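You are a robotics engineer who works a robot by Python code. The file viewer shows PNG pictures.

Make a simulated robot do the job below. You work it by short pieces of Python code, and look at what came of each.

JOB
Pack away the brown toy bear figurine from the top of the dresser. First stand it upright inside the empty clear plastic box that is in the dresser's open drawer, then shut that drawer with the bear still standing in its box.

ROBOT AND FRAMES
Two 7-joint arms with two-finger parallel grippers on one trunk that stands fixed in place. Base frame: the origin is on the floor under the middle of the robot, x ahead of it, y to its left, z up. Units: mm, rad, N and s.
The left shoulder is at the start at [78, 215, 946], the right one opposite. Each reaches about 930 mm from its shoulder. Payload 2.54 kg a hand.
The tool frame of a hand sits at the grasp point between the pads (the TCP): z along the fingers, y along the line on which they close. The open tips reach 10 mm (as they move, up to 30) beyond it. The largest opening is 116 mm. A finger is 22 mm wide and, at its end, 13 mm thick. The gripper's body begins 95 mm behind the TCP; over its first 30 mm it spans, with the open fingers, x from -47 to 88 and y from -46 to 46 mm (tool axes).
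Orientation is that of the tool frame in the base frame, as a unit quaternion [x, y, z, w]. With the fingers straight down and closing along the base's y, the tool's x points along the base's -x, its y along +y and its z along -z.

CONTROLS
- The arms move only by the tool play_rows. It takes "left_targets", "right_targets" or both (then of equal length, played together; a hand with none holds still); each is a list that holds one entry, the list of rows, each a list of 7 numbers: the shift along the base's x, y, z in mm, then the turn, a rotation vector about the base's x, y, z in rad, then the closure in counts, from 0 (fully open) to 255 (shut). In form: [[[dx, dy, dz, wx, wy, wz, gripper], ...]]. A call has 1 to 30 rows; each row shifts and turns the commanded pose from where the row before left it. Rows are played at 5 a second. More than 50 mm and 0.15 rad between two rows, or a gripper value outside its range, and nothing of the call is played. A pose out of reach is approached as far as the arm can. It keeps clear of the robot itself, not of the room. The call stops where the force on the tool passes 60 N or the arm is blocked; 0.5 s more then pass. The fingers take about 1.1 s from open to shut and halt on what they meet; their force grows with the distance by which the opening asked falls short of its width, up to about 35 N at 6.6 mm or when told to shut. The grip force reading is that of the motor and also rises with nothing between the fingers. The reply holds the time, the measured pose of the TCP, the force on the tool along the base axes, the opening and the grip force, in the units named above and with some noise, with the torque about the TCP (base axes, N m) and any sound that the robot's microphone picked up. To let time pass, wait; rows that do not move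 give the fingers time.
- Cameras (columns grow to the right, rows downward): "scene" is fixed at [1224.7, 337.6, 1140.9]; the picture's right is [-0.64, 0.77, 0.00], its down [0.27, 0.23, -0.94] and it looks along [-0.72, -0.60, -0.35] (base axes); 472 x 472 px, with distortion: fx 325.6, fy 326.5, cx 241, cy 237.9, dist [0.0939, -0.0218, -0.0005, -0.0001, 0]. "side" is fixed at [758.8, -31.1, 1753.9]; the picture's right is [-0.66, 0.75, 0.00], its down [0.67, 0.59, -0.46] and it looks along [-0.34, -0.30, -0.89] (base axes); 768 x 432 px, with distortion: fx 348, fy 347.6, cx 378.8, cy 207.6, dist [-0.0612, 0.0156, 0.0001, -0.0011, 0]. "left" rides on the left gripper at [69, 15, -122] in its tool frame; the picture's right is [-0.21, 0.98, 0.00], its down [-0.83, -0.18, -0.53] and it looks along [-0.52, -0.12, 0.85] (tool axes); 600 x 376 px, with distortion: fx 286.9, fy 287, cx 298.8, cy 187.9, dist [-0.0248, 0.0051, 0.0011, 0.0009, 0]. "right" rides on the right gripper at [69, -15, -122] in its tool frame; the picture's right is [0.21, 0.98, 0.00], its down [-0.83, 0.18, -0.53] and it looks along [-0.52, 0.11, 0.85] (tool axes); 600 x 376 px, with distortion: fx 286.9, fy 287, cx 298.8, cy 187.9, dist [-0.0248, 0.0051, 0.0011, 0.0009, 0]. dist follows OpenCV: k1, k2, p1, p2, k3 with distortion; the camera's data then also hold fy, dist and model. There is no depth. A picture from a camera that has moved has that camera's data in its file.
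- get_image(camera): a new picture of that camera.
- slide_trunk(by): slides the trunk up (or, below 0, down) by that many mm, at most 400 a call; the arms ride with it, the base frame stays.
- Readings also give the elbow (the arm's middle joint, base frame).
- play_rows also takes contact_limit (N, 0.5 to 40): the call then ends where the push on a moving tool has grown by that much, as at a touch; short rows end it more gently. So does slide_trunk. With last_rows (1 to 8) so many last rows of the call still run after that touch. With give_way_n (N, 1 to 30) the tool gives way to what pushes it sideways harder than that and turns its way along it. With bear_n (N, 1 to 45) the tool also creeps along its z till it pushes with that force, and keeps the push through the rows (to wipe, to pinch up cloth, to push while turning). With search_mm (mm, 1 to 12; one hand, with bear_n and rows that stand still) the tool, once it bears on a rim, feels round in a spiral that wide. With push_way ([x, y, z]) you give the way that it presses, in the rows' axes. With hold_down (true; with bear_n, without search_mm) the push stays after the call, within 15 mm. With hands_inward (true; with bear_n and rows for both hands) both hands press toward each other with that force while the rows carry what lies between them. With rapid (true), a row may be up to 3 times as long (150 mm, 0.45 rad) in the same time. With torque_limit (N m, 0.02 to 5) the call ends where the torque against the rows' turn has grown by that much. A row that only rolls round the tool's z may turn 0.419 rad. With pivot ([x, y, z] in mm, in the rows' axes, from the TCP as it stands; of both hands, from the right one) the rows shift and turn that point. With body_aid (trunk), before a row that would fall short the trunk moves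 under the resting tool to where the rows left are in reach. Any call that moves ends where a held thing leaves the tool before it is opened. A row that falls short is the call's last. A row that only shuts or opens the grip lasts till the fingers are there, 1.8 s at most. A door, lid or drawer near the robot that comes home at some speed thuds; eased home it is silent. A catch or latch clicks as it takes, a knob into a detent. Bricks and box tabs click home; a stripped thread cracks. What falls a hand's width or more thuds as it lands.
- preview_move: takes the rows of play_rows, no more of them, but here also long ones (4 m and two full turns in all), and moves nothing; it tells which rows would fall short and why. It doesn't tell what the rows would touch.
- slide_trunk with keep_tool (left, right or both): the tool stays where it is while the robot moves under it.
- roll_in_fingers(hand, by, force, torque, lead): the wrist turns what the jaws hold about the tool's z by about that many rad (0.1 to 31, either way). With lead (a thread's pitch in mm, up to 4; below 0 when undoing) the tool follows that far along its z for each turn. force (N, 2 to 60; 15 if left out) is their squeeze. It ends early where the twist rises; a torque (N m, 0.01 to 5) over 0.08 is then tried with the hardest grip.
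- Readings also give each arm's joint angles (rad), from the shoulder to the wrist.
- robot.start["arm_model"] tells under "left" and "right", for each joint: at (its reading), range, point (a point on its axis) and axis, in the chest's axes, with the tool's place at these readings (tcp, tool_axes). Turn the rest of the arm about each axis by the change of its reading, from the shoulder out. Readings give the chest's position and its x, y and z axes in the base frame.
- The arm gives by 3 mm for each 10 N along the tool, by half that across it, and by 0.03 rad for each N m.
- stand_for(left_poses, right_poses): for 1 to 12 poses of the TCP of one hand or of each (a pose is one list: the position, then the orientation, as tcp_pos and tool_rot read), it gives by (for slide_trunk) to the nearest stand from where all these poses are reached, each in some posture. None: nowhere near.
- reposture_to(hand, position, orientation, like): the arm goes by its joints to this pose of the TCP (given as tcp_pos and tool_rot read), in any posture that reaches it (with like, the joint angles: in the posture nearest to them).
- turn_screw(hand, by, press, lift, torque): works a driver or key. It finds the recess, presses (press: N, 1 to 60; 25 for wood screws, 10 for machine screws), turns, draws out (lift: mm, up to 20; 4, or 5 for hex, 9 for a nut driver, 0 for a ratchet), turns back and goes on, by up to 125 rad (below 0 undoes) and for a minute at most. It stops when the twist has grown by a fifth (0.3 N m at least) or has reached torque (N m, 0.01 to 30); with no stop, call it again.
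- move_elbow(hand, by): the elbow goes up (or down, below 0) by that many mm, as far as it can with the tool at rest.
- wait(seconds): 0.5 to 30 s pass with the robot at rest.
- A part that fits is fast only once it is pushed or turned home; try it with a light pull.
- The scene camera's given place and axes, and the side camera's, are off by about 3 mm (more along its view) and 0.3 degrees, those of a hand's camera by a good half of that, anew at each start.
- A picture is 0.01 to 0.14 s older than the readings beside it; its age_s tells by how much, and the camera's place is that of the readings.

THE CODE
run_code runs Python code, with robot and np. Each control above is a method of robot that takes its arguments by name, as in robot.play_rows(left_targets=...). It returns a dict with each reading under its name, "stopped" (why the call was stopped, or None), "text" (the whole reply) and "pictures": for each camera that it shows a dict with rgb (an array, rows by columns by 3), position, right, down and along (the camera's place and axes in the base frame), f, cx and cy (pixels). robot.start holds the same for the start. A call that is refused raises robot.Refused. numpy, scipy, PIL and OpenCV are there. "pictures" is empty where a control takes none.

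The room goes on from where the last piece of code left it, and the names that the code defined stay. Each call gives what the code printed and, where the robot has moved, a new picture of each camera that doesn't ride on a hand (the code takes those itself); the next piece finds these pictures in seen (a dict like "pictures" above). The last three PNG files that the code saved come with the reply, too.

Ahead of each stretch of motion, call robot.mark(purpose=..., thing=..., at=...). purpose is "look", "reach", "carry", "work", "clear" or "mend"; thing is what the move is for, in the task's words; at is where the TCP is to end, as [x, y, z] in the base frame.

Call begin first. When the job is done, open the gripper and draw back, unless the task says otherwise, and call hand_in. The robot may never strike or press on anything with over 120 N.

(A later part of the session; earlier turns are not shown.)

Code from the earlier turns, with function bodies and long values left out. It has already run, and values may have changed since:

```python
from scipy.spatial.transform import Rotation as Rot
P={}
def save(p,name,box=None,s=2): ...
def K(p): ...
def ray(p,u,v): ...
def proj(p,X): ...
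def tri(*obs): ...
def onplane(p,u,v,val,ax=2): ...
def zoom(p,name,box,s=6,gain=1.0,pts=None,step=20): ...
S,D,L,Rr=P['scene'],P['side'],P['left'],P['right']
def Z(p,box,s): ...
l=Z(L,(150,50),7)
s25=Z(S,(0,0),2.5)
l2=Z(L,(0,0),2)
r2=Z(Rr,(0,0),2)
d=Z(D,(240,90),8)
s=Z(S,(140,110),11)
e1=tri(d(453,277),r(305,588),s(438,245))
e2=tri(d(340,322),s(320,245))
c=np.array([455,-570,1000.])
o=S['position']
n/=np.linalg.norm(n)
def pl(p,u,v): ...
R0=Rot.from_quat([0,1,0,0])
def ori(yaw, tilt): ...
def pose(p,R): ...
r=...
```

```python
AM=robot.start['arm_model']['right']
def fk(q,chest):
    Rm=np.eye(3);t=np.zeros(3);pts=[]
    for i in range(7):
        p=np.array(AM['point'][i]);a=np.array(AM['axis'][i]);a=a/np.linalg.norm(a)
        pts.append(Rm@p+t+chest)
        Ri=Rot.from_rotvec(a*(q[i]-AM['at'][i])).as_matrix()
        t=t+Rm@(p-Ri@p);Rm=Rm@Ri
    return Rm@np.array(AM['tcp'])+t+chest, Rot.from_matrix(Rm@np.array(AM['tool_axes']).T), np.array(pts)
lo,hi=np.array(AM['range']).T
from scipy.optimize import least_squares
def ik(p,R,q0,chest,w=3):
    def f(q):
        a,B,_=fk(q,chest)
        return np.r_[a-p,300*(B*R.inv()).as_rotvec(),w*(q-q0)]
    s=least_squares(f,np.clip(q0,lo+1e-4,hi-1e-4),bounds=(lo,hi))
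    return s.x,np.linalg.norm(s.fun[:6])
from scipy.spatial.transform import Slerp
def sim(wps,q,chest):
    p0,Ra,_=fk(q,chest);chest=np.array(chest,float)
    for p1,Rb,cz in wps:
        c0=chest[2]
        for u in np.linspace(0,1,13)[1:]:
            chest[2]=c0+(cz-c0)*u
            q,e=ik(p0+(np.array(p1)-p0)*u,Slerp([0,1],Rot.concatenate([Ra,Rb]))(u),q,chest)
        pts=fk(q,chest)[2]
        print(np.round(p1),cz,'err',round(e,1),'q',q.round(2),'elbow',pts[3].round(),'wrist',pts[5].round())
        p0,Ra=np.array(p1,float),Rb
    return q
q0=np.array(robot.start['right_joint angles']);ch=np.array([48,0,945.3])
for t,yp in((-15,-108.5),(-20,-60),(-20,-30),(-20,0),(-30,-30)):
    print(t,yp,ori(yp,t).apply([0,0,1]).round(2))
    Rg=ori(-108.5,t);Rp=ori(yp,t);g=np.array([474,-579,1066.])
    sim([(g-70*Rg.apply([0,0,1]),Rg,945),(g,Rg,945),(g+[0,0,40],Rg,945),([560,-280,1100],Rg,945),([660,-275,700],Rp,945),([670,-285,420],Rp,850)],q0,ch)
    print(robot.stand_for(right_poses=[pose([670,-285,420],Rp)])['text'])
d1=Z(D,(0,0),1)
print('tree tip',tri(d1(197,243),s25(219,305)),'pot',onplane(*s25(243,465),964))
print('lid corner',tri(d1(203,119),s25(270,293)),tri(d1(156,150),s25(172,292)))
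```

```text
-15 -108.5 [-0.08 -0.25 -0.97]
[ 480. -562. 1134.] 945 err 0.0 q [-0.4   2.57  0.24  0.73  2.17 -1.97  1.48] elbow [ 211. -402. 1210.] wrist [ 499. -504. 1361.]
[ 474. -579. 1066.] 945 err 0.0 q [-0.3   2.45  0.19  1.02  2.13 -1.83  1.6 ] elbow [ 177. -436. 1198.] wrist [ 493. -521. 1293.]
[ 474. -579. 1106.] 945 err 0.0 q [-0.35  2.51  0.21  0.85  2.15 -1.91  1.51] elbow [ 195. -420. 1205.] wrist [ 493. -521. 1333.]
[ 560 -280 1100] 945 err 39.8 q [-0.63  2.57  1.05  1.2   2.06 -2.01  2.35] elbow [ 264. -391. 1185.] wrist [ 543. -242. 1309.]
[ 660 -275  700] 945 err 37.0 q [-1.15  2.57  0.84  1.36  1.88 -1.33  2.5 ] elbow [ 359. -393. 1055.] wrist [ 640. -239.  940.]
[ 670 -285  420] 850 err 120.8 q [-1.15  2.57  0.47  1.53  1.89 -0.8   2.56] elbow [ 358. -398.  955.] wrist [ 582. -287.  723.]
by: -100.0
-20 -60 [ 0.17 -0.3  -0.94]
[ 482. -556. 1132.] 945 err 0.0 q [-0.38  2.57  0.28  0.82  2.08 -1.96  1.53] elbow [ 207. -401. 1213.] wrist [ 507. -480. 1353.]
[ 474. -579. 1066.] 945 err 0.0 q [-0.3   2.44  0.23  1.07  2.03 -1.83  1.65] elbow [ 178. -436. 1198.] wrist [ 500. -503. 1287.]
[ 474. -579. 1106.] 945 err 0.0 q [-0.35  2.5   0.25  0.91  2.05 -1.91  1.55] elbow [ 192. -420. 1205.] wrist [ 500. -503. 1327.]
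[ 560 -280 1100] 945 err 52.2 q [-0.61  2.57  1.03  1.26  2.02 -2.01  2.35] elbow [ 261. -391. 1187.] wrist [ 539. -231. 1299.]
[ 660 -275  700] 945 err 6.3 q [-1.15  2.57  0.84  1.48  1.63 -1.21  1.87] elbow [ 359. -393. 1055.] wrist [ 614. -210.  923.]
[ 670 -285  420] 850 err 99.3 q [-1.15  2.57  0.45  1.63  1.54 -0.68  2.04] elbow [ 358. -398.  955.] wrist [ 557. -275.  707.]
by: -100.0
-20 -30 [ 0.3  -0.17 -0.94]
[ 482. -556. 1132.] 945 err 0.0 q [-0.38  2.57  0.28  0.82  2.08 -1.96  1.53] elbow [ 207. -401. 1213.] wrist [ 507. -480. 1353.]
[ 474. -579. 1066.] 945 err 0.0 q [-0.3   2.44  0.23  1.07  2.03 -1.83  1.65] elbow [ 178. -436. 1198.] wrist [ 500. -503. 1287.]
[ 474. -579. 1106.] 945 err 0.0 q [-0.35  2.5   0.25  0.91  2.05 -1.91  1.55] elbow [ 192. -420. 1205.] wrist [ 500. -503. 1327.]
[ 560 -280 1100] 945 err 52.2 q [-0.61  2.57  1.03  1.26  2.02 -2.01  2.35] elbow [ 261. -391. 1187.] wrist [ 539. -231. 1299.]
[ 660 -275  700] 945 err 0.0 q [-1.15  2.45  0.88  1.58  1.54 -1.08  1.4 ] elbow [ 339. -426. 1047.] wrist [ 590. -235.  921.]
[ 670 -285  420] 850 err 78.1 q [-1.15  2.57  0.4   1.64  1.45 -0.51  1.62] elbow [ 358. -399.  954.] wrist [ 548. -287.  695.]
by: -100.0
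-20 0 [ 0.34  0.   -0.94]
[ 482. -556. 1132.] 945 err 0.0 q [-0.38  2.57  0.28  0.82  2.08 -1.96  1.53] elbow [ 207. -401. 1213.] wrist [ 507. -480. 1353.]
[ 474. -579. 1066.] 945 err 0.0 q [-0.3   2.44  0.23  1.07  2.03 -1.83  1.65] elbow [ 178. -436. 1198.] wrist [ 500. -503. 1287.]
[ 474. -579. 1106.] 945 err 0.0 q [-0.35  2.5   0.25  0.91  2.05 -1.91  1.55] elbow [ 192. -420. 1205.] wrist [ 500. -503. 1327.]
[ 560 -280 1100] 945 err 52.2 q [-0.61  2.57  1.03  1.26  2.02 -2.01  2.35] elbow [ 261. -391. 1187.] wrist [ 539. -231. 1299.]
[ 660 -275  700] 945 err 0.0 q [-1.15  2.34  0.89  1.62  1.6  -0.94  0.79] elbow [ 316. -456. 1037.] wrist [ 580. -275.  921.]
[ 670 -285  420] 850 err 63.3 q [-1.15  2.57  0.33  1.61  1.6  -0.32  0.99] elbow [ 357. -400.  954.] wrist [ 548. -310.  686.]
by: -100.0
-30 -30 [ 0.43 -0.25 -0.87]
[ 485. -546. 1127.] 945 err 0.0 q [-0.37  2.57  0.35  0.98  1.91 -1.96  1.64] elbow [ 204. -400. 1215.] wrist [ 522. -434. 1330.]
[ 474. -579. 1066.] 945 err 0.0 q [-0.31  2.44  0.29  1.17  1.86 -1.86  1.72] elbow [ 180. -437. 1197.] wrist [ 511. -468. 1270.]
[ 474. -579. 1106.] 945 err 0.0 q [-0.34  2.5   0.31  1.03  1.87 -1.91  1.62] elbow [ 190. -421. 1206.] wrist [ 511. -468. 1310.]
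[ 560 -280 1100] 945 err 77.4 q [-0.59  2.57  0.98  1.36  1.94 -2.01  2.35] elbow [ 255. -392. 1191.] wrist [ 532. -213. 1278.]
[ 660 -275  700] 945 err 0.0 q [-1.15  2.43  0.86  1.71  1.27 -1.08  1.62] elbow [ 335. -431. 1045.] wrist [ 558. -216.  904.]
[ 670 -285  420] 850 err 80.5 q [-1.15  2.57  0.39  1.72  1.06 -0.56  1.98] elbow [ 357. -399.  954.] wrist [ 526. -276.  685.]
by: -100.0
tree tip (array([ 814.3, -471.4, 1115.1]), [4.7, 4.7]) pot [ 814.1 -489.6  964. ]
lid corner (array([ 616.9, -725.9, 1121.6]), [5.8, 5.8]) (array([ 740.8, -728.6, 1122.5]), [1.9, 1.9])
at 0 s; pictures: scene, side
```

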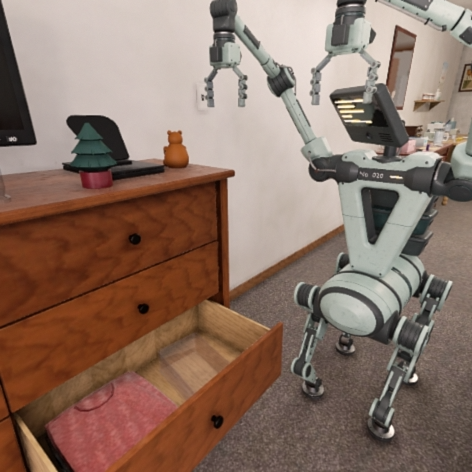

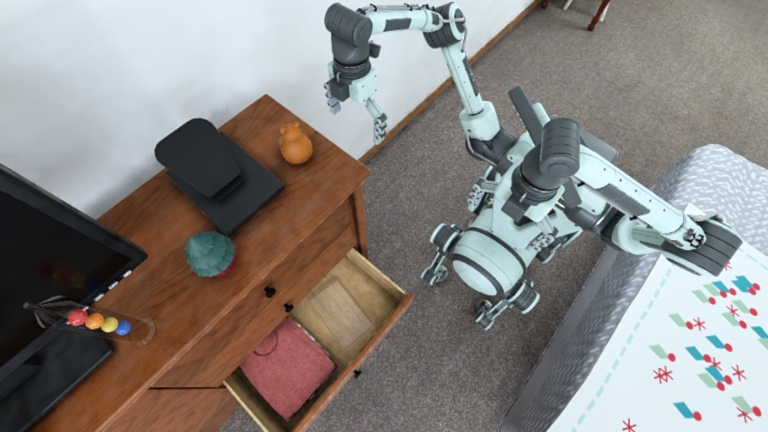

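```python
def pathstat(qa,qb,chest,n=21):
    pa=fk(qa,chest)[0];pb=fk(qb,chest)[0];dev=0;zmin=1e9
    for u in np.linspace(0,1,n):
        p=fk(qa+(qb-qa)*u,chest)[0]
        t=np.clip((p-pa)@(pb-pa)/max((pb-pa)@(pb-pa),1e-6),0,1)
        dev=max(dev,np.linalg.norm(p-pa-t*(pb-pa)));zmin=min(zmin,p[2])
    return round(dev),round(min(pa[2],pb[2])-zmin)
import time
t0=time.time()
g=np.array([474,-579,1060.])
for yaw in (-108.5,-63.5,-18.5,26.5):
  for t in (-15,-30,-45):
    R=ori(yaw,t);p=g-110*R.apply([0,0,1])
    best=[]
    for seed in ([2.6,.8,-2.3,1,2,-1.9,1],[1.5,1.3,-1.2,1.2,2.3,-1.9,1],[.5,1.5,0,1.2,2.5,-1.9,0],[2.6,.8,-2.3,1,-1,1.9,-1]):
        q,e=ik(p,R,np.array(seed),ch,w=1)
        if e<2: best.append((pathstat(q0,q,ch),q.round(2).tolist()))
    print(yaw,t,p.round(),sorted(best)[:2])
print(time.time()-t0)
```

```text
-108.5 -15 [ 483. -552. 1166.] []
-108.5 -30 [ 491. -527. 1155.] []
-108.5 -45 [ 499. -505. 1138.] []
-63.5 -15 [ 461. -554. 1166.] [((10, 1), [-0.18, 2.57, 0.13, 0.9, 2.28, -1.83, 0.76]), ((317, 300), [2.87, 0.76, -2.54, 0.9, 1.9, -2.01, 0.86])]
-63.5 -30 [ 449. -530. 1155.] [((8, 4), [0.06, 2.54, 0.14, 1.35, 2.07, -1.63, 1.01]), ((290, 261), [2.96, 0.94, -2.33, 1.35, 1.6, -2.01, 1.11])]
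-63.5 -45 [ 439. -509. 1138.] [((14, 5), [0.19, 2.44, 0.23, 1.71, 1.74, -1.6, 1.28])]
-18.5 -15 [ 447. -570. 1166.] [((10, 0), [-0.1, 2.44, 0.19, 0.89, 2.3, -1.83, -0.02]), ((294, 274), [2.92, 0.88, -2.44, 0.89, 1.91, -2.01, 0.09])]
-18.5 -30 [ 422. -562. 1155.] [((3, 0), [0.29, 2.25, 0.18, 1.34, 2.07, -1.63, 0.2])]
-18.5 -45 [ 400. -554. 1138.] [((24, 5), [0.71, 1.98, 0.1, 1.69, 1.76, -1.6, 0.38]), ((203, 141), [2.54, 1.46, -1.38, 1.69, 1.4, -2.01, 0.39])]
26.5 -15 [ 449. -592. 1166.] [((15, 0), [-0.33, 2.48, 0.02, 0.46, 2.65, -2.01, -1.03])]
26.5 -30 [ 425. -604. 1155.] [((16, 0), [-0.0, 2.21, 0.29, 0.8, 2.37, -1.86, -0.82]), ((256, 231), [2.96, 1.08, -2.29, 0.8, 1.99, -2.01, -0.71])]
26.5 -45 [ 404. -614. 1138.] [((20, 0), [0.36, 1.96, 0.24, 1.03, 2.26, -1.75, -0.71]), ((211, 151), [2.77, 1.38, -1.69, 1.03, 1.8, -2.01, -0.58])]
1.466015338897705
at 0 s; pictures: none, as the robot has not moved
```

```python
def ikfix(p,R,q0_,chest,q2,w=1):
    def f(q):
        a,B,_=fk(q,chest)
        return np.r_[a-p,300*(B*R.inv()).as_rotvec(),300*max(0,q[1]-q2),w*(q-q0_)]
    s=least_squares(f,np.clip(q0_,lo+1e-2,hi-1e-2),bounds=(lo,hi))
    return s.x,np.linalg.norm(s.fun[:7])
for cz in (945.3,1045):
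 c=np.array([48,0,cz]);print('chest',cz)
 for yaw in (-75,-60,-45,-18.5,26.5):
  for t in (-45,-55,-65):
    R=ori(yaw,t);z=R.apply([0,0,1]);h=np.r_[z[:2]/np.linalg.norm(z[:2]),0]
    p=g-85*h+[0,0,25]
    best=[]
    for seed in ([1.5,1.3,-1.2,1.2,2.3,-1.9,1],[.5,1.4,0.3,1.7,1.8,-1.7,0.5],[1,1.2,0.3,1.7,2.5,-1.7,0.5]):
        q,e=ikfix(p,R,np.array(seed),c,1.45)
        if e<2: best.append((pathstat(q0,q,c),q.round(2).tolist()))
    print(yaw,t,p.round(),sorted(best)[:1])
```

```text
chest 945.3
-75 -45 [ 452. -497. 1085.] [((261, 218), [2.94, 1.0, -2.4, 1.77, 1.42, -2.01, 1.58])]
-75 -55 [ 452. -497. 1085.] [((269, 228), [2.95, 0.99, -2.44, 1.89, 1.28, -2.01, 1.63])]
-75 -65 [ 452. -497. 1085.] [((280, 242), [2.96, 0.98, -2.51, 2.0, 1.14, -2.01, 1.69])]
-60 -45 [ 432. -505. 1085.] []
-60 -55 [ 432. -505. 1085.] []
-60 -65 [ 432. -505. 1085.] []
-45 -45 [ 414. -519. 1085.] []
-45 -55 [ 414. -519. 1085.] []
-45 -65 [ 414. -519. 1085.] []
-18.5 -45 [ 393. -552. 1085.] []
-18.5 -55 [ 393. -552. 1085.] [((23, 7), [0.54, 1.35, 0.72, 1.98, 1.22, -2.0, 0.36])]
-18.5 -65 [ 393. -552. 1085.] [((23, 12), [0.55, 1.18, 0.81, 2.1, 1.08, -1.97, 0.28])]
26.5 -45 [ 398. -617. 1085.] []
26.5 -55 [ 398. -617. 1085.] [((50, 0), [0.67, 1.45, 0.57, 1.27, 1.73, -1.96, -0.53])]
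26.5 -65 [ 398. -617. 1085.] [((42, 0), [0.61, 1.31, 0.79, 1.34, 1.68, -1.95, -0.51])]
chest 1045
-75 -45 [ 452. -497. 1085.] [((239, 148), [2.79, 1.18, -2.36, 1.99, 1.29, -2.01, 1.74])]
-75 -55 [ 452. -497. 1085.] [((243, 162), [2.81, 1.15, -2.45, 2.09, 1.16, -2.01, 1.81])]
-75 -65 [ 452. -497. 1085.] [((249, 180), [2.83, 1.09, -2.57, 2.17, 1.03, -2.01, 1.89])]
-60 -45 [ 432. -505. 1085.] [((239, 130), [2.86, 1.41, -2.26, 2.13, 1.18, -2.01, 1.42])]
-60 -55 [ 432. -505. 1085.] [((250, 140), [2.85, 1.44, -2.3, 2.25, 1.0, -2.01, 1.45])]
-60 -65 [ 432. -505. 1085.] [((268, 160), [2.97, 1.45, -2.49, 2.35, 0.8, -1.99, 1.49])]
-45 -45 [ 414. -519. 1085.] []
-45 -55 [ 414. -519. 1085.] [((22, 6), [0.13, 1.37, 0.68, 2.31, 0.91, -2.01, 0.98])]
-45 -65 [ 414. -519. 1085.] [((29, 18), [0.19, 1.2, 0.63, 2.43, 0.63, -1.99, 0.85])]
-18.5 -45 [ 393. -552. 1085.] [((14, 0), [0.1, 1.22, 1.0, 2.08, 1.22, -2.01, 0.36])]
-18.5 -55 [ 393. -552. 1085.] [((13, 0), [0.26, 1.04, 0.98, 2.19, 1.06, -2.01, 0.24])]
-18.5 -65 [ 393. -552. 1085.] [((28, 0), [0.25, 0.9, 1.05, 2.28, 0.98, -1.9, 0.15])]
26.5 -45 [ 398. -617. 1085.] [((23, 0), [0.17, 1.31, 0.96, 1.43, 1.62, -2.01, -0.58])]
26.5 -55 [ 398. -617. 1085.] [((31, 0), [0.29, 1.18, 1.0, 1.47, 1.58, -2.01, -0.59])]
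26.5 -65 [ 398. -617. 1085.] [((33, 0), [0.34, 1.07, 1.08, 1.5, 1.58, -1.98, -0.6])]
at 0 s; pictures: none, as the robot has not moved
```

```python
def ori2(yaw,t,top):
    R=ori(yaw,t)
    return R*Rot.from_euler('z',180,degrees=True) if top else R
def longrows(p,R,wps,gr=0):
    rows=[]
    for w in wps:
        rows.append(list(np.array(w[0],float)-p)+list((w[1]*R.inv()).as_rotvec())+[gr]);p=np.array(w[0],float);R=w[1]
    return [[float(x) for x in r] for r in rows]
ps=np.array(robot.start['right_tcp_pos'])
for top in (0,1):
  for t in (-40,):
    print('top',top,t)
    Rg=ori2(-108.5,t,top);z=Rg.apply([0,0,1])
    w=[(g-75*z,Rg,945),(g,Rg,945),(g+[0,5,35],Rg,945),([450,-430,1095],ori2(-50,t,top),945),([420,-290,1060],ori2(0,t,top),945),([410,-250,900],ori2(15,t,top),945),([520,-250,750],ori2(5,t,top),945),([665,-285,560],ori2(-10,t,top),945),([670,-285,415],ori2(-10,t,top),945)]
    sim(w,q0,ch)
    print(robot.preview_move(right_targets=[longrows(ps,R0,w)])['text'])
```

```text
top 0 -40
[ 489. -533. 1117.] 945 err 0.0 q [-0.39  2.57  0.4   1.13  1.76 -1.97  1.74] elbow [ 207. -399. 1214.] wrist [ 537. -390. 1297.]
[ 474. -579. 1060.] 945 err 0.0 q [-0.34  2.43  0.33  1.28  1.69 -1.88  1.8 ] elbow [ 185. -439. 1193.] wrist [ 522. -436. 1240.]
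[ 474. -574. 1095.] 945 err 0.0 q [-0.34  2.48  0.35  1.19  1.71 -1.92  1.73] elbow [ 189. -425. 1203.] wrist [ 522. -431. 1275.]
[ 450 -430 1095] 945 err 0.0 q [ 0.07  2.23  0.55  1.87  1.72 -1.72  1.32] elbow [  79. -485. 1168.] wrist [ 353. -314. 1275.]
[ 420 -290 1060] 945 err 0.0 q [ 0.14  1.99  0.75  2.16  1.94 -1.49  0.84] elbow [  72. -530. 1100.] wrist [ 269. -290. 1240.]
[ 410 -250  900] 945 err 7.8 q [ 0.01  1.64  0.59  2.51  1.65 -1.35  0.76] elbow [  94. -563.  981.] wrist [ 272. -292. 1086.]
[ 520 -250  750] 945 err 0.0 q [-0.7   2.02  0.53  2.37  0.92 -0.89  1.36] elbow [ 194. -526. 1057.] wrist [ 370. -263.  930.]
[ 665 -285  560] 945 err 32.0 q [-1.15  2.57  0.35  1.77  0.53 -0.53  2.16] elbow [ 357. -400. 1049.] wrist [ 505. -277.  767.]
[ 670 -285  415] 945 err 154.1 q [-1.15  2.57  0.19  1.79  0.26 -0.4   2.44] elbow [ 356. -402. 1047.] wrist [ 481. -319.  742.]
right hand would fall short: row 6, 7, 8, 9 (row 6: joint 4 at its end (1 is at the shoulder); short by 16.0 mm and 0.017 rad; another posture of the arm reaches the last pose; with body_aid the robot looks for a place from which the rows are in reach)
top 1 -40
[ 489. -533. 1117.] 945 err 0.0 q [-0.39  2.57  0.4   1.13  1.76 -1.97 -1.4 ] elbow [ 207. -399. 1214.] wrist [ 537. -390. 1297.]
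[ 474. -579. 1060.] 945 err 0.0 q [-0.34  2.43  0.33  1.28  1.69 -1.88 -1.34] elbow [ 185. -439. 1193.] wrist [ 522. -436. 1240.]
[ 474. -574. 1095.] 945 err 0.0 q [-0.34  2.48  0.35  1.19  1.71 -1.92 -1.41] elbow [ 189. -425. 1203.] wrist [ 522. -431. 1275.]
[ 450 -430 1095] 945 err 0.0 q [ 0.07  2.23  0.55  1.87  1.72 -1.72 -1.82] elbow [  79. -486. 1168.] wrist [ 353. -314. 1275.]
[ 420 -290 1060] 945 err 0.0 q [ 0.14  1.99  0.75  2.16  1.94 -1.49 -2.31] elbow [  72. -530. 1100.] wrist [ 269. -290. 1240.]
[ 410 -250  900] 945 err 7.8 q [ 0.01  1.64  0.59  2.51  1.65 -1.35 -2.38] elbow [  94. -563.  981.] wrist [ 272. -292. 1086.]
[ 520 -250  750] 945 err 0.0 q [-0.7   2.02  0.53  2.37  0.92 -0.89 -1.78] elbow [ 194. -526. 1057.] wrist [ 370. -263.  930.]
[ 665 -285  560] 945 err 32.0 q [-1.15  2.57  0.35  1.77  0.53 -0.53 -0.98] elbow [ 357. -400. 1049.] wrist [ 505. -277.  767.]
[ 670 -285  415] 945 err 154.1 q [-1.15  2.57  0.19  1.79  0.26 -0.4  -0.7 ] elbow [ 356. -402. 1047.] wrist [ 481. -319.  742.]
right hand would fall short: row 1, 2, 6, 7, 8, 9 (row 1: joint 2, 6 at its end (1 is at the shoulder); short by 153.0 mm and 1.379 rad; another posture of the arm reaches the last pose; with body_aid the robot looks for a place from which the rows are in reach)
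at 0 s; pictures: scene, side
```

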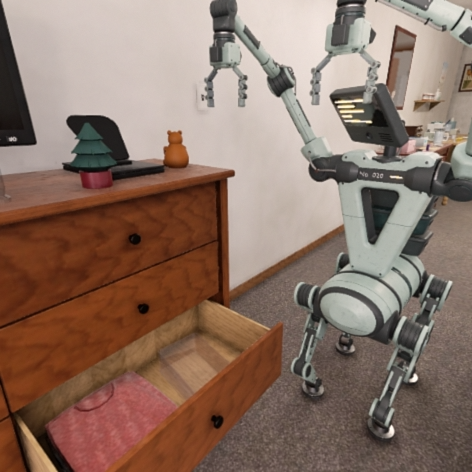

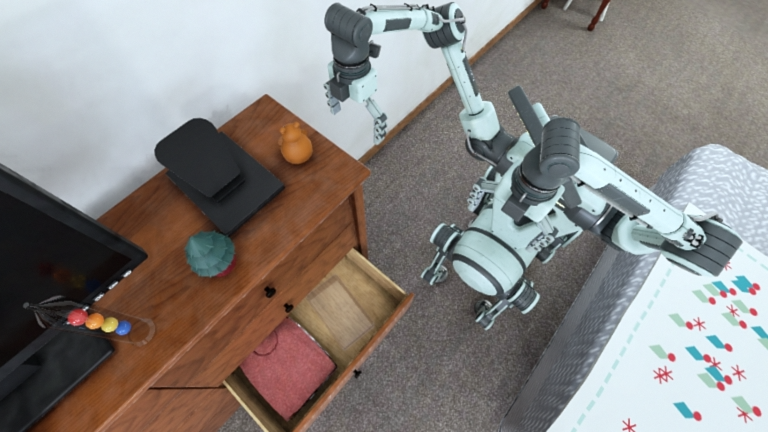

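```python
def dbox(p,lo_,hi_): return np.linalg.norm(np.maximum(np.maximum(np.array(lo_)-p,p-np.array(hi_)),0),axis=-1)
def ddres(p): return np.minimum(dbox(p,[380,-840,935],[1900,-392,965]),dbox(p,[395,-840,0],[1900,-408,965]))
def clear(q,chest,up_tool=None):
    p,R,pts=fk(q,chest);u=np.linspace(0,1,12)[:,None]
    out={'elb':ddres(pts[3])-55,'fore':(ddres(pts[3]+(pts[5]-pts[3])*u)-42).min(),'wr':(ddres(pts[5]+(p-R.apply([0,0,160])-pts[5])*u)-50).min()}
    b=np.array([[x,y,z] for x in(-47,20,88) for y in(-46,0,46) for z in(-95,-130,-165)]+[[0,y,z] for y in(-70,70) for z in (-60,0,25)])
    out['hand']=ddres(p+R.apply(b)).min()
    if up_tool is not None:
        up=R.apply(up_tool);out['bear']=ddres(p-65*up)-55;out['tilt']=np.degrees(np.arccos(min(1,up[2])))
    return {k:round(float(v)) for k,v in out.items()}
t=-40
for top in (0,1):
    Rg=ori2(-108.5,t,top);upt=Rg.inv().apply([0,0,1])
    qa,e=ik(np.array([420,-290,1060.]),ori2(0,t,top),np.array([0.14,1.99,.75,2.16,1.94,-1.49,.84-np.pi*top]),ch)
    for pB,yB,seed in (([470,-230,780],15,[.6,1.0,0.2,2.3,1.6,-1.2,.3]),([500,-240,700],10,[.6,0.8,0.2,2.2,1.6,-1.2,.3]),([600,-260,620],0,[.7,0.6,0.1,1.9,1.8,-1.0,.3])):
        seed=np.array(seed);seed[6]-=np.pi*top
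        qb,e=ik(np.array(pB,float),ori2(yB,t,top),seed,ch)
        print('top',top,pB,e.round(1),qb.round(2),pathstat(qa,qb,ch))
        if top==0:
          for u in np.linspace(0,1,7):
            q=qa+(qb-qa)*u;print('   ',fk(q,ch)[0].round(),fk(q,ch)[2][3].round(),clear(q,ch,upt))
    q=sim([([665,-285,560],ori2(-10,t,top),945),([670,-285,415],ori2(-10,t,top),945),([640,-285,560],ori2(-10,t,top),945),([690,-70,560],ori2(-50,-50,top),945),([700,-90,450],ori2(-50,-50,top),945),([700,-395,450],ori2(-50,-50,top),945)],qb,ch)
    print(clear(q,ch))
```

```text
top 0 [470, -230, 780] 0.1 [ 0.4   1.07 -0.2   2.51  1.   -1.56  0.68] (91, 0)
    [ 420. -290. 1060.] [  71. -530. 1100.] {'elb': 282, 'fore': 248, 'wr': 198, 'hand': 82, 'bear': 51, 'tilt': 0}
    [ 437. -330. 1009.] [  76. -550. 1049.] {'elb': 260, 'fore': 198, 'wr': 136, 'hand': 25, 'bear': 7, 'tilt': 1}
    [ 450. -349.  953.] [  85. -562.  995.] {'elb': 241, 'fore': 145, 'wr': 76, 'hand': 0, 'bear': 4, 'tilt': 2}
    [ 460. -347.  897.] [  99. -565.  941.] {'elb': 226, 'fore': 95, 'wr': 27, 'hand': 0, 'bear': 6, 'tilt': 3}
    [ 467. -324.  847.] [ 117. -559.  888.] {'elb': 212, 'fore': 58, 'wr': 13, 'hand': 12, 'bear': 28, 'tilt': 3}
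    [ 471. -284.  807.] [ 139. -543.  839.] {'elb': 201, 'fore': 53, 'wr': 43, 'hand': 49, 'bear': 69, 'tilt': 2}
    [ 470. -230.  780.] [ 164. -520.  794.] {'elb': 176, 'fore': 73, 'wr': 83, 'hand': 97, 'bear': 123, 'tilt': 0}
top 0 [500, -240, 700] 0.1 [ 0.18  0.89 -0.21  2.41  0.68 -1.49  0.59] (112, 0)
    [ 420. -290. 1060.] [  71. -530. 1100.] {'elb': 282, 'fore': 248, 'wr': 198, 'hand': 82, 'bear': 51, 'tilt': 0}
    [ 451. -342. 1002.] [  81. -553. 1039.] {'elb': 253, 'fore': 184, 'wr': 122, 'hand': 17, 'bear': -4, 'tilt': 1}
    [ 473. -370.  932.] [  92. -564.  973.] {'elb': 233, 'fore': 115, 'wr': 47, 'hand': 0, 'bear': -16, 'tilt': 1}
    [ 488. -372.  860.] [ 104. -563.  907.] {'elb': 223, 'fore': 47, 'wr': -18, 'hand': 0, 'bear': -19, 'tilt': 2}
    [ 498. -349.  792.] [ 115. -548.  843.] {'elb': 225, 'fore': 9, 'wr': -7, 'hand': 0, 'bear': 3, 'tilt': 3}
    [ 502. -304.  737.] [ 127. -522.  782.] {'elb': 213, 'fore': 35, 'wr': 31, 'hand': 32, 'bear': 49, 'tilt': 2}
    [ 500. -240.  700.] [ 138. -483.  728.] {'elb': 202, 'fore': 89, 'wr': 90, 'hand': 92, 'bear': 113, 'tilt': 0}
top 0 [600, -260, 620] 0.1 [ 0.31  0.72 -0.41  2.02  0.44 -1.35  0.6 ] (161, 0)
    [ 420. -290. 1060.] [  71. -530. 1100.] {'elb': 282, 'fore': 248, 'wr': 198, 'hand': 82, 'bear': 51, 'tilt': 0}
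    [ 468. -364. 1014.] [  81. -556. 1029.] {'elb': 250, 'fore': 181, 'wr': 121, 'hand': 26, 'bear': -23, 'tilt': 5}
    [ 508. -416.  940.] [  95. -565.  954.] {'elb': 230, 'fore': 100, 'wr': 44, 'hand': 0, 'bear': -55, 'tilt': 6}
    [ 541. -433.  850.] [ 114. -557.  879.] {'elb': 217, 'fore': 10, 'wr': -44, 'hand': 0, 'bear': -55, 'tilt': 6}
    [ 567. -411.  757.] [ 134. -533.  809.] {'elb': 206, 'fore': -42, 'wr': -50, 'hand': 0, 'bear': -53, 'tilt': 5}
    [ 587. -352.  677.] [ 157. -493.  746.] {'elb': 183, 'fore': -4, 'wr': 12, 'hand': 0, 'bear': 4, 'tilt': 3}
    [ 600. -260.  620.] [ 179. -439.  695.] {'elb': 161, 'fore': 52, 'wr': 98, 'hand': 78, 'bear': 93, 'tilt': 0}
[ 665 -285  560] 945 err 0.0 q [ 0.4   0.57 -0.46  1.7   0.27 -1.24  0.66] elbow [ 212. -398.  677.] wrist [ 516. -259.  740.]
[ 670 -285  415] 945 err 0.0 q [ 0.34  0.46 -0.52  1.34  0.13 -0.87  0.7 ] elbow [ 201. -361.  651.] wrist [ 521. -259.  595.]
[ 640 -285  560] 945 err 0.0 q [ 0.34  0.61 -0.44  1.79  0.27 -1.26  0.69] elbow [ 192. -408.  675.] wrist [ 491. -259.  740.]
[690 -70 560] 945 err 0.0 q [ 0.7  -0.16 -0.71  1.05 -0.54 -1.64  1.48] elbow [ 310. -146.  691.] wrist [574.  68. 711.]
[700 -90 450] 945 err 0.0 q [ 0.71 -0.2  -0.72  0.66 -0.56 -1.35  1.69] elbow [ 312. -132.  697.] wrist [584.  48. 601.]
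[ 700 -395  450] 945 err 0.0 q [ 0.53  0.37 -0.54  1.07 -0.31 -1.14  1.39] elbow [ 259. -331.  668.] wrist [ 584. -257.  601.]
{'elb': 101, 'fore': 63, 'wr': 57, 'hand': 0}
top 1 [470, -230, 780] 0.1 [ 0.4   1.07 -0.2   2.51  1.   -1.56 -2.46] (91, 0)
top 1 [500, -240, 700] 0.1 [ 0.18  0.89 -0.21  2.41  0.68 -1.49 -2.55] (112, 0)
top 1 [600, -260, 620] 0.1 [ 0.31  0.72 -0.41  2.02  0.44 -1.35 -2.54] (161, 0)
[ 665 -285  560] 945 err 0.0 q [ 0.4   0.57 -0.46  1.7   0.27 -1.24 -2.48] elbow [ 212. -398.  677.] wrist [ 516. -259.  740.]
[ 670 -285  415] 945 err 0.0 q [ 0.34  0.46 -0.52  1.34  0.13 -0.87 -2.45] elbow [ 201. -361.  651.] wrist [ 521. -259.  595.]
[ 640 -285  560] 945 err 0.0 q [ 0.34  0.61 -0.44  1.79  0.27 -1.26 -2.45] elbow [ 192. -408.  675.] wrist [ 491. -259.  740.]
[690 -70 560] 945 err 0.0 q [ 0.7  -0.16 -0.71  1.05 -0.54 -1.64 -1.66] elbow [ 310. -146.  691.] wrist [574.  68. 711.]
[700 -90 450] 945 err 0.0 q [ 0.71 -0.2  -0.72  0.66 -0.56 -1.35 -1.45] elbow [ 312. -132.  697.] wrist [584.  48. 601.]
[ 700 -395  450] 945 err 0.0 q [ 0.53  0.37 -0.54  1.07 -0.31 -1.14 -1.75] elbow [ 259. -331.  668.] wrist [ 584. -257.  601.]
{'elb': 101, 'fore': 63, 'wr': 57, 'hand': 0}
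at 0 s; pictures: none, as the robot has not moved
```

```python
top=1
res=[]
t0=time.time()
for t in (-45,-50):
    Rg=ori2(-108.5,t,top);upt=Rg.inv().apply([0,0,1])
    for pA,yA in (([420,-290,1060],15),([400,-270,1040],30),([400,-250,1000],30),([390,-220,980],40),([410,-230,960],30)):
        qa,e=ik(np.array(pA,float),ori2(yA,t,top),np.array([0.14,1.95,.75,2.16,1.9,-1.49,.6-np.pi*top]),ch)
        for pB,yB in (([440,-220,830],25),([420,-200,860],35),([450,-190,780],30),([480,-200,740],20),([500,-170,700],25)):
            seed=np.array([.5,1.1,0.1,2.4,1.4,-1.4,.3-np.pi*top])
            qb,e2=ik(np.array(pB,float),ori2(yB,t,top),seed,ch)
            cs=[clear(qa+(qb-qa)*u,ch,upt) for u in np.linspace(0,1,9)]
            print(t,pA,yA,pB,yB,round(e),round(e2),'q2',qa[1].round(2),qb[1].round(2),'q4',qa[3].round(2),qb[3].round(2),{k:(min if k!='tilt' else max)(c[k] for c in cs) for k in ('fore','wr','hand','bear','tilt')})
```

```text
-45 [420, -290, 1060] 15 [440, -220, 830] 25 0 17 q2 1.8 1.13 q4 2.18 2.51 {'fore': 68, 'wr': 36, 'hand': 10, 'bear': 26, 'tilt': 3}
-45 [420, -290, 1060] 15 [420, -200, 860] 35 0 13 q2 1.8 1.15 q4 2.18 2.51 {'fore': 80, 'wr': 55, 'hand': 26, 'bear': 34, 'tilt': 3}
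-45 [420, -290, 1060] 15 [450, -190, 780] 30 0 13 q2 1.8 1.04 q4 2.18 2.51 {'fore': 46, 'wr': 20, 'hand': 7, 'bear': 24, 'tilt': 4}
-45 [420, -290, 1060] 15 [480, -200, 740] 20 0 0 q2 1.8 0.94 q4 2.18 2.51 {'fore': 34, 'wr': 2, 'hand': 0, 'bear': 16, 'tilt': 4}
-45 [420, -290, 1060] 15 [500, -170, 700] 25 0 0 q2 1.8 0.85 q4 2.18 2.41 {'fore': 9, 'wr': -12, 'hand': 0, 'bear': 13, 'tilt': 4}
-45 [400, -270, 1040] 30 [440, -220, 830] 25 0 17 q2 1.68 1.13 q4 2.21 2.51 {'fore': 69, 'wr': 40, 'hand': 25, 'bear': 51, 'tilt': 3}
-45 [400, -270, 1040] 30 [420, -200, 860] 35 0 13 q2 1.68 1.15 q4 2.21 2.51 {'fore': 80, 'wr': 58, 'hand': 38, 'bear': 58, 'tilt': 3}
-45 [400, -270, 1040] 30 [450, -190, 780] 30 0 13 q2 1.68 1.04 q4 2.21 2.51 {'fore': 47, 'wr': 26, 'hand': 17, 'bear': 52, 'tilt': 3}
-45 [400, -270, 1040] 30 [480, -200, 740] 20 0 0 q2 1.68 0.94 q4 2.21 2.51 {'fore': 35, 'wr': 7, 'hand': 4, 'bear': 45, 'tilt': 4}
-45 [400, -270, 1040] 30 [500, -170, 700] 25 0 0 q2 1.68 0.85 q4 2.21 2.41 {'fore': 13, 'wr': -6, 'hand': 0, 'bear': 41, 'tilt': 4}
-45 [400, -250, 1000] 30 [440, -220, 830] 25 0 17 q2 1.63 1.13 q4 2.34 2.51 {'fore': 71, 'wr': 48, 'hand': 42, 'bear': 79, 'tilt': 2}
-45 [400, -250, 1000] 30 [420, -200, 860] 35 0 13 q2 1.63 1.15 q4 2.34 2.51 {'fore': 80, 'wr': 64, 'hand': 53, 'bear': 82, 'tilt': 2}
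-45 [400, -250, 1000] 30 [450, -190, 780] 30 0 13 q2 1.63 1.04 q4 2.34 2.51 {'fore': 55, 'wr': 37, 'hand': 37, 'bear': 79, 'tilt': 2}
-45 [400, -250, 1000] 30 [480, -200, 740] 20 0 0 q2 1.63 0.94 q4 2.34 2.51 {'fore': 47, 'wr': 24, 'hand': 28, 'bear': 69, 'tilt': 2}
-45 [400, -250, 1000] 30 [500, -170, 700] 25 0 0 q2 1.63 0.85 q4 2.34 2.41 {'fore': 27, 'wr': 11, 'hand': 15, 'bear': 67, 'tilt': 3}
-45 [390, -220, 980] 40 [440, -220, 830] 25 0 17 q2 1.61 1.13 q4 2.38 2.51 {'fore': 71, 'wr': 52, 'hand': 52, 'bear': 104, 'tilt': 2}
-45 [390, -220, 980] 40 [420, -200, 860] 35 0 13 q2 1.61 1.15 q4 2.38 2.51 {'fore': 80, 'wr': 67, 'hand': 62, 'bear': 112, 'tilt': 2}
-45 [390, -220, 980] 40 [450, -190, 780] 30 0 13 q2 1.61 1.04 q4 2.38 2.51 {'fore': 58, 'wr': 45, 'hand': 46, 'bear': 108, 'tilt': 2}
-45 [390, -220, 980] 40 [480, -200, 740] 20 0 0 q2 1.61 0.94 q4 2.38 2.51 {'fore': 50, 'wr': 33, 'hand': 38, 'bear': 93, 'tilt': 2}
-45 [390, -220, 980] 40 [500, -170, 700] 25 0 0 q2 1.61 0.85 q4 2.38 2.41 {'fore': 32, 'wr': 19, 'hand': 29, 'bear': 92, 'tilt': 3}
-45 [410, -230, 960] 30 [440, -220, 830] 25 0 17 q2 1.62 1.13 q4 2.43 2.51 {'fore': 71, 'wr': 53, 'hand': 56, 'bear': 101, 'tilt': 2}
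-45 [410, -230, 960] 30 [420, -200, 860] 35 0 13 q2 1.62 1.15 q4 2.43 2.51 {'fore': 80, 'wr': 68, 'hand': 64, 'bear': 109, 'tilt': 2}
-45 [410, -230, 960] 30 [450, -190, 780] 30 0 13 q2 1.62 1.04 q4 2.43 2.51 {'fore': 61, 'wr': 47, 'hand': 52, 'bear': 103, 'tilt': 2}
-45 [410, -230, 960] 30 [480, -200, 740] 20 0 0 q2 1.62 0.94 q4 2.43 2.51 {'fore': 56, 'wr': 38, 'hand': 44, 'bear': 89, 'tilt': 1}
-45 [410, -230, 960] 30 [500, -170, 700] 25 0 0 q2 1.62 0.85 q4 2.43 2.41 {'fore': 39, 'wr': 25, 'hand': 37, 'bear': 87, 'tilt': 2}
-50 [420, -290, 1060] 15 [440, -220, 830] 25 0 27 q2 1.72 1.06 q4 2.24 2.51 {'fore': 64, 'wr': 32, 'hand': 15, 'bear': 32, 'tilt': 3}
-50 [420, -290, 1060] 15 [420, -200, 860] 35 0 22 q2 1.72 1.08 q4 2.24 2.51 {'fore': 77, 'wr': 50, 'hand': 33, 'bear': 40, 'tilt': 3}
-50 [420, -290, 1060] 15 [450, -190, 780] 30 0 21 q2 1.72 1.0 q4 2.24 2.51 {'fore': 47, 'wr': 20, 'hand': 14, 'bear': 32, 'tilt': 4}
-50 [420, -290, 1060] 15 [480, -200, 740] 20 0 7 q2 1.72 0.91 q4 2.24 2.51 {'fore': 36, 'wr': 5, 'hand': 0, 'bear': 22, 'tilt': 3}
-50 [420, -290, 1060] 15 [500, -170, 700] 25 0 0 q2 1.72 0.83 q4 2.24 2.43 {'fore': 17, 'wr': -6, 'hand': 0, 'bear': 22, 'tilt': 4}
-50 [400, -270, 1040] 30 [440, -220, 830] 25 0 27 q2 1.59 1.06 q4 2.26 2.51 {'fore': 64, 'wr': 35, 'hand': 27, 'bear': 56, 'tilt': 3}
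-50 [400, -270, 1040] 30 [420, -200, 860] 35 0 22 q2 1.59 1.08 q4 2.26 2.51 {'fore': 77, 'wr': 52, 'hand': 37, 'bear': 62, 'tilt': 3}
-50 [400, -270, 1040] 30 [450, -190, 780] 30 0 21 q2 1.59 1.0 q4 2.26 2.51 {'fore': 47, 'wr': 24, 'hand': 21, 'bear': 58, 'tilt': 3}
-50 [400, -270, 1040] 30 [480, -200, 740] 20 0 7 q2 1.59 0.91 q4 2.26 2.51 {'fore': 36, 'wr': 10, 'hand': 12, 'bear': 51, 'tilt': 4}
-50 [400, -270, 1040] 30 [500, -170, 700] 25 0 0 q2 1.59 0.83 q4 2.26 2.43 {'fore': 20, 'wr': -2, 'hand': 0, 'bear': 49, 'tilt': 3}
-50 [400, -250, 1000] 30 [440, -220, 830] 25 0 27 q2 1.53 1.06 q4 2.38 2.51 {'fore': 67, 'wr': 43, 'hand': 44, 'bear': 81, 'tilt': 3}
-50 [400, -250, 1000] 30 [420, -200, 860] 35 0 22 q2 1.53 1.08 q4 2.38 2.51 {'fore': 77, 'wr': 58, 'hand': 53, 'bear': 84, 'tilt': 2}
-50 [400, -250, 1000] 30 [450, -190, 780] 30 0 21 q2 1.53 1.0 q4 2.38 2.51 {'fore': 56, 'wr': 37, 'hand': 39, 'bear': 83, 'tilt': 2}
-50 [400, -250, 1000] 30 [480, -200, 740] 20 0 7 q2 1.53 0.91 q4 2.38 2.51 {'fore': 50, 'wr': 27, 'hand': 31, 'bear': 78, 'tilt': 2}
-50 [400, -250, 1000] 30 [500, -170, 700] 25 0 0 q2 1.53 0.83 q4 2.38 2.43 {'fore': 35, 'wr': 17, 'hand': 22, 'bear': 77, 'tilt': 3}
-50 [390, -220, 980] 40 [440, -220, 830] 25 0 27 q2 1.5 1.06 q4 2.42 2.51 {'fore': 67, 'wr': 47, 'hand': 50, 'bear': 110, 'tilt': 2}
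-50 [390, -220, 980] 40 [420, -200, 860] 35 0 22 q2 1.5 1.08 q4 2.42 2.51 {'fore': 77, 'wr': 61, 'hand': 60, 'bear': 115, 'tilt': 2}
-50 [390, -220, 980] 40 [450, -190, 780] 30 0 21 q2 1.5 1.0 q4 2.42 2.51 {'fore': 58, 'wr': 43, 'hand': 49, 'bear': 114, 'tilt': 2}
-50 [390, -220, 980] 40 [480, -200, 740] 20 0 7 q2 1.5 0.91 q4 2.42 2.51 {'fore': 53, 'wr': 36, 'hand': 42, 'bear': 103, 'tilt': 2}
-50 [390, -220, 980] 40 [500, -170, 700] 25 0 0 q2 1.5 0.83 q4 2.42 2.43 {'fore': 38, 'wr': 25, 'hand': 33, 'bear': 103, 'tilt': 3}
-50 [410, -230, 960] 30 [440, -220, 830] 25 0 27 q2 1.51 1.06 q4 2.48 2.51 {'fore': 67, 'wr': 49, 'hand': 54, 'bear': 106, 'tilt': 2}
-50 [410, -230, 960] 30 [420, -200, 860] 35 0 22 q2 1.51 1.08 q4 2.48 2.51 {'fore': 77, 'wr': 62, 'hand': 62, 'bear': 111, 'tilt': 2}
-50 [410, -230, 960] 30 [450, -190, 780] 30 0 21 q2 1.51 1.0 q4 2.48 2.51 {'fore': 63, 'wr': 48, 'hand': 54, 'bear': 111, 'tilt': 2}
-50 [410, -230, 960] 30 [480, -200, 740] 20 0 7 q2 1.51 0.91 q4 2.48 2.51 {'fore': 60, 'wr': 42, 'hand': 49, 'bear': 98, 'tilt': 1}
-50 [410, -230, 960] 30 [500, -170, 700] 25 0 0 q2 1.51 0.83 q4 2.48 2.43 {'fore': 46, 'wr': 32, 'hand': 43, 'bear': 98, 'tilt': 2}
at 0 s; pictures: none, as the robot has not moved
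```

```python
for top in (1,0):
  for t in (-45,-50):
    print('top',top,t)
    Rg=ori2(-108.5,t,top);z=Rg.apply([0,0,1]);upt=Rg.inv().apply([0,0,1])
    w=[([460,-510,1140],ori(45,12) if top else ori(-60,-12),945),(g-75*z,Rg,945),(g,Rg,945),(g+[0,5,35],Rg,945),([450,-440,1095],ori2(-50,t,top),945),([415,-300,1080],ori2(10,t,top),945),([400,-240,990],ori2(33,t,top),945),([425,-215,880],ori2(35,t,top),945),([490,-215,750],ori2(25,t,top),945),([660,-280,560],ori2(-5,t,top),945),([670,-285,415],ori2(-5,t,top),945)]
    if top: sim(w,q0,ch)
    print(robot.preview_move(right_targets=[longrows(ps,R0,w)])['text'])
```

```text
top 1 -45
[ 460 -510 1140] 945 err 16.1 q [-0.28  2.57  0.22  0.93  2.29 -2.01 -1.06] elbow [ 178. -402. 1224.] wrist [ 482. -473. 1360.]
[ 491. -529. 1113.] 945 err 0.0 q [-0.4   2.57  0.43  1.19  1.69 -1.99 -1.36] elbow [ 211. -399. 1212.] wrist [ 544. -371. 1279.]
[ 474. -579. 1060.] 945 err 0.0 q [-0.35  2.43  0.35  1.33  1.62 -1.91 -1.31] elbow [ 188. -439. 1191.] wrist [ 527. -421. 1226.]
[ 474. -574. 1095.] 945 err 0.0 q [-0.35  2.48  0.37  1.24  1.63 -1.94 -1.38] elbow [ 192. -426. 1201.] wrist [ 527. -416. 1261.]
[ 450 -440 1095] 945 err 0.0 q [ 0.1   2.19  0.54  1.94  1.62 -1.71 -1.8 ] elbow [  74. -494. 1157.] wrist [ 343. -313. 1261.]
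[ 415 -300 1080] 945 err 0.0 q [ 0.21  1.86  0.75  2.14  1.95 -1.49 -2.52] elbow [  69. -547. 1058.] wrist [ 251. -329. 1246.]
[ 400 -240  990] 945 err 0.0 q [ 0.14  1.62  0.7   2.35  1.98 -1.35 -2.78] elbow [  89. -564.  977.] wrist [ 261. -331. 1156.]
[ 425 -215  880] 945 err 0.0 q [-0.04  1.5   0.51  2.51  1.64 -1.16 -2.76] elbow [  95. -565.  930.] wrist [ 289. -310. 1046.]
[ 490 -215  750] 945 err 0.0 q [-0.6   1.85  0.41  2.45  0.89 -0.68 -2.16] elbow [ 151. -550. 1020.] wrist [ 339. -285.  916.]
[ 660 -280  560] 945 err 32.3 q [-1.15  2.57  0.3   1.82  0.25 -0.57 -0.78] elbow [ 357. -401. 1048.] wrist [ 487. -283.  756.]
[ 670 -285  415] 945 err 156.8 q [-1.15  2.57  0.16  1.8   0.02 -0.43 -0.55] elbow [ 356. -403. 1047.] wrist [ 473. -325.  737.]
right hand would fall short: row 1, 2, 10, 11 (row 1: joint 2, 6 at its end (1 is at the shoulder); short by 108.0 mm and 0.733 rad; another posture of the arm reaches the last pose; with body_aid the robot looks for a place from which the rows are in reach)
top 1 -50
[ 460 -510 1140] 945 err 16.1 q [-0.28  2.57  0.22  0.93  2.29 -2.01 -1.06] elbow [ 178. -402. 1224.] wrist [ 482. -473. 1360.]
[ 492. -525. 1108.] 945 err 0.3 q [-0.42  2.57  0.44  1.25  1.62 -2.01 -1.32] elbow [ 215. -398. 1211.] wrist [ 549. -354. 1259.]
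[ 474. -579. 1060.] 945 err 0.0 q [-0.37  2.43  0.36  1.37  1.54 -1.93 -1.28] elbow [ 193. -439. 1189.] wrist [ 531. -408. 1211.]
[ 474. -574. 1095.] 945 err 0.0 q [-0.36  2.47  0.38  1.29  1.55 -1.96 -1.36] elbow [ 195. -426. 1200.] wrist [ 531. -403. 1246.]
[ 450 -440 1095] 945 err 0.0 q [ 0.11  2.17  0.55  2.01  1.53 -1.71 -1.76] elbow [  72. -498. 1152.] wrist [ 334. -302. 1246.]
[ 415 -300 1080] 945 err 0.0 q [ 0.26  1.79  0.73  2.2   1.88 -1.46 -2.49] elbow [  69. -554. 1036.] wrist [ 238. -331. 1231.]
[ 400 -240  990] 945 err 0.0 q [ 0.2   1.51  0.67  2.4   1.91 -1.36 -2.76] elbow [  95. -565.  939.] wrist [ 249. -338. 1141.]
[ 425 -215  880] 945 err 8.6 q [-0.02  1.37  0.5   2.51  1.59 -1.19 -2.82] elbow [  95. -560.  883.] wrist [ 286. -323. 1035.]
[ 490 -215  750] 945 err 0.0 q [-0.59  1.78  0.35  2.47  0.72 -0.64 -2.09] elbow [ 137. -556.  999.] wrist [ 327. -291.  901.]
[ 660 -280  560] 945 err 39.6 q [-1.15  2.57  0.27  1.85  0.11 -0.65 -0.66] elbow [ 357. -401. 1048.] wrist [ 474. -285.  750.]
[ 670 -285  415] 945 err 163.5 q [-1.15  2.57  0.15  1.82 -0.07 -0.5  -0.47] elbow [ 356. -403. 1047.] wrist [ 465. -325.  734.]
right hand would fall short: row 1, 2, 3, 8, 9 (row 1: joint 2, 6 at its end (1 is at the shoulder); short by 108.0 mm and 0.733 rad; another posture of the arm reaches the last pose; with body_aid the robot looks for a place from which the rows are in reach)
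top 0 -45
right hand would fall short: row 10, 11 (row 10: joint 1, 2 at its end (1 is at the shoulder); short by 36.0 mm and 0.07 rad; another posture of the arm reaches the last pose; with body_aid the robot looks for a place from which the rows are in reach)
top 0 -50
right hand would fall short: row 8, 9 (row 8: joint 4 at its end (1 is at the shoulder); short by 37.0 mm and 0.017 rad; another posture of the arm reaches the last pose; with body_aid the robot looks for a place from which the rows are in reach)
at 0 s; pictures: scene, side
```

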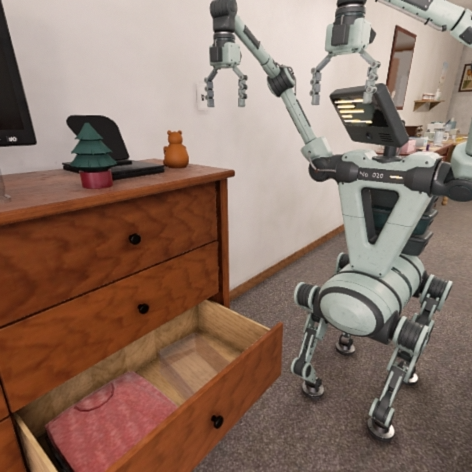

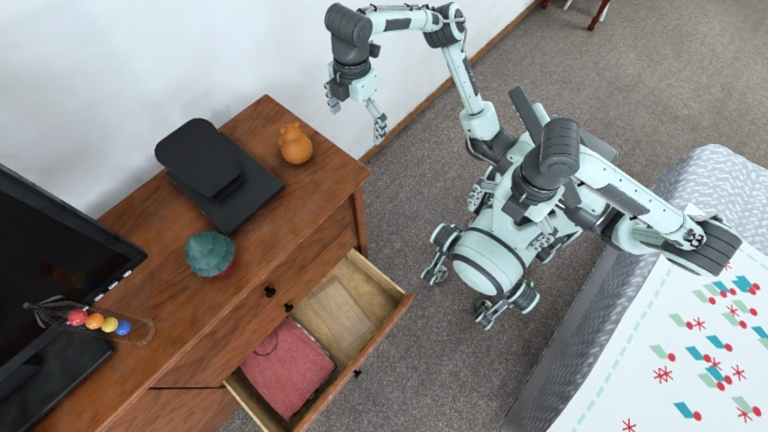

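```python
top=1;t=-50
Rg=ori2(-108.5,t,top);zg=Rg.apply([0,0,1]);upt=Rg.inv().apply([0,0,1])
pre=g-60*zg-[0,0,8]
qp,e=ik(pre,Rg,np.array([-0.40,2.5,0.42,1.3,1.58,-1.96,-1.3]),ch);print(qp.round(2),e,pre)
def reachw(b2,b6,n=8):
    w=[]
    for u in np.linspace(0,1,n+1)[1:-1]:
        q=q0+(qp-q0)*u;k=np.sin(np.pi*u);q[1]-=b2*k;q[5]+=b6*k
        p,R,_=fk(q,ch);w.append((p,R,945))
    return w+[(pre,Rg,945)]
for b2,b6 in ((0,0),(0.05,0.05),(0.1,0.1),(0.05,0.2)):
    w=reachw(b2,b6)
    print(b2,b6,[x[0].round().tolist() for x in w])
    print(robot.preview_move(right_targets=[longrows(ps,R0,w+[(g,Rg)])])['text'])
```

```text
[-0.41  2.52  0.43  1.3   1.61 -1.99 -1.29] 0.0017279988456321163 [ 488.58416813 -535.41251602 1090.56725658]
0 0 [[418.0, -424.0, 1147.0], [429.0, -442.0, 1134.0], [439.0, -461.0, 1123.0], [448.0, -478.0, 1113.0], [458.0, -494.0, 1105.0], [468.0, -509.0, 1099.0], [478.0, -523.0, 1094.0], [489.0, -535.0, 1091.0]]
every row is in reach
0.05 0.05 [[423.0, -428.0, 1143.0], [436.0, -451.0, 1125.0], [447.0, -472.0, 1110.0], [457.0, -490.0, 1098.0], [465.0, -507.0, 1091.0], [472.0, -520.0, 1087.0], [480.0, -529.0, 1088.0], [489.0, -535.0, 1091.0]]
every row is in reach
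0.1 0.1 [[427.0, -432.0, 1139.0], [443.0, -459.0, 1117.0], [456.0, -482.0, 1098.0], [465.0, -502.0, 1084.0], [472.0, -518.0, 1076.0], [477.0, -529.0, 1076.0], [482.0, -535.0, 1081.0], [489.0, -535.0, 1091.0]]
every row is in reach
0.05 0.2 [[436.0, -428.0, 1143.0], [461.0, -451.0, 1125.0], [480.0, -472.0, 1110.0], [492.0, -491.0, 1097.0], [497.0, -508.0, 1088.0], [497.0, -521.0, 1084.0], [493.0, -530.0, 1085.0], [489.0, -535.0, 1091.0]]
every row is in reach
at 0 s; pictures: scene, side
```

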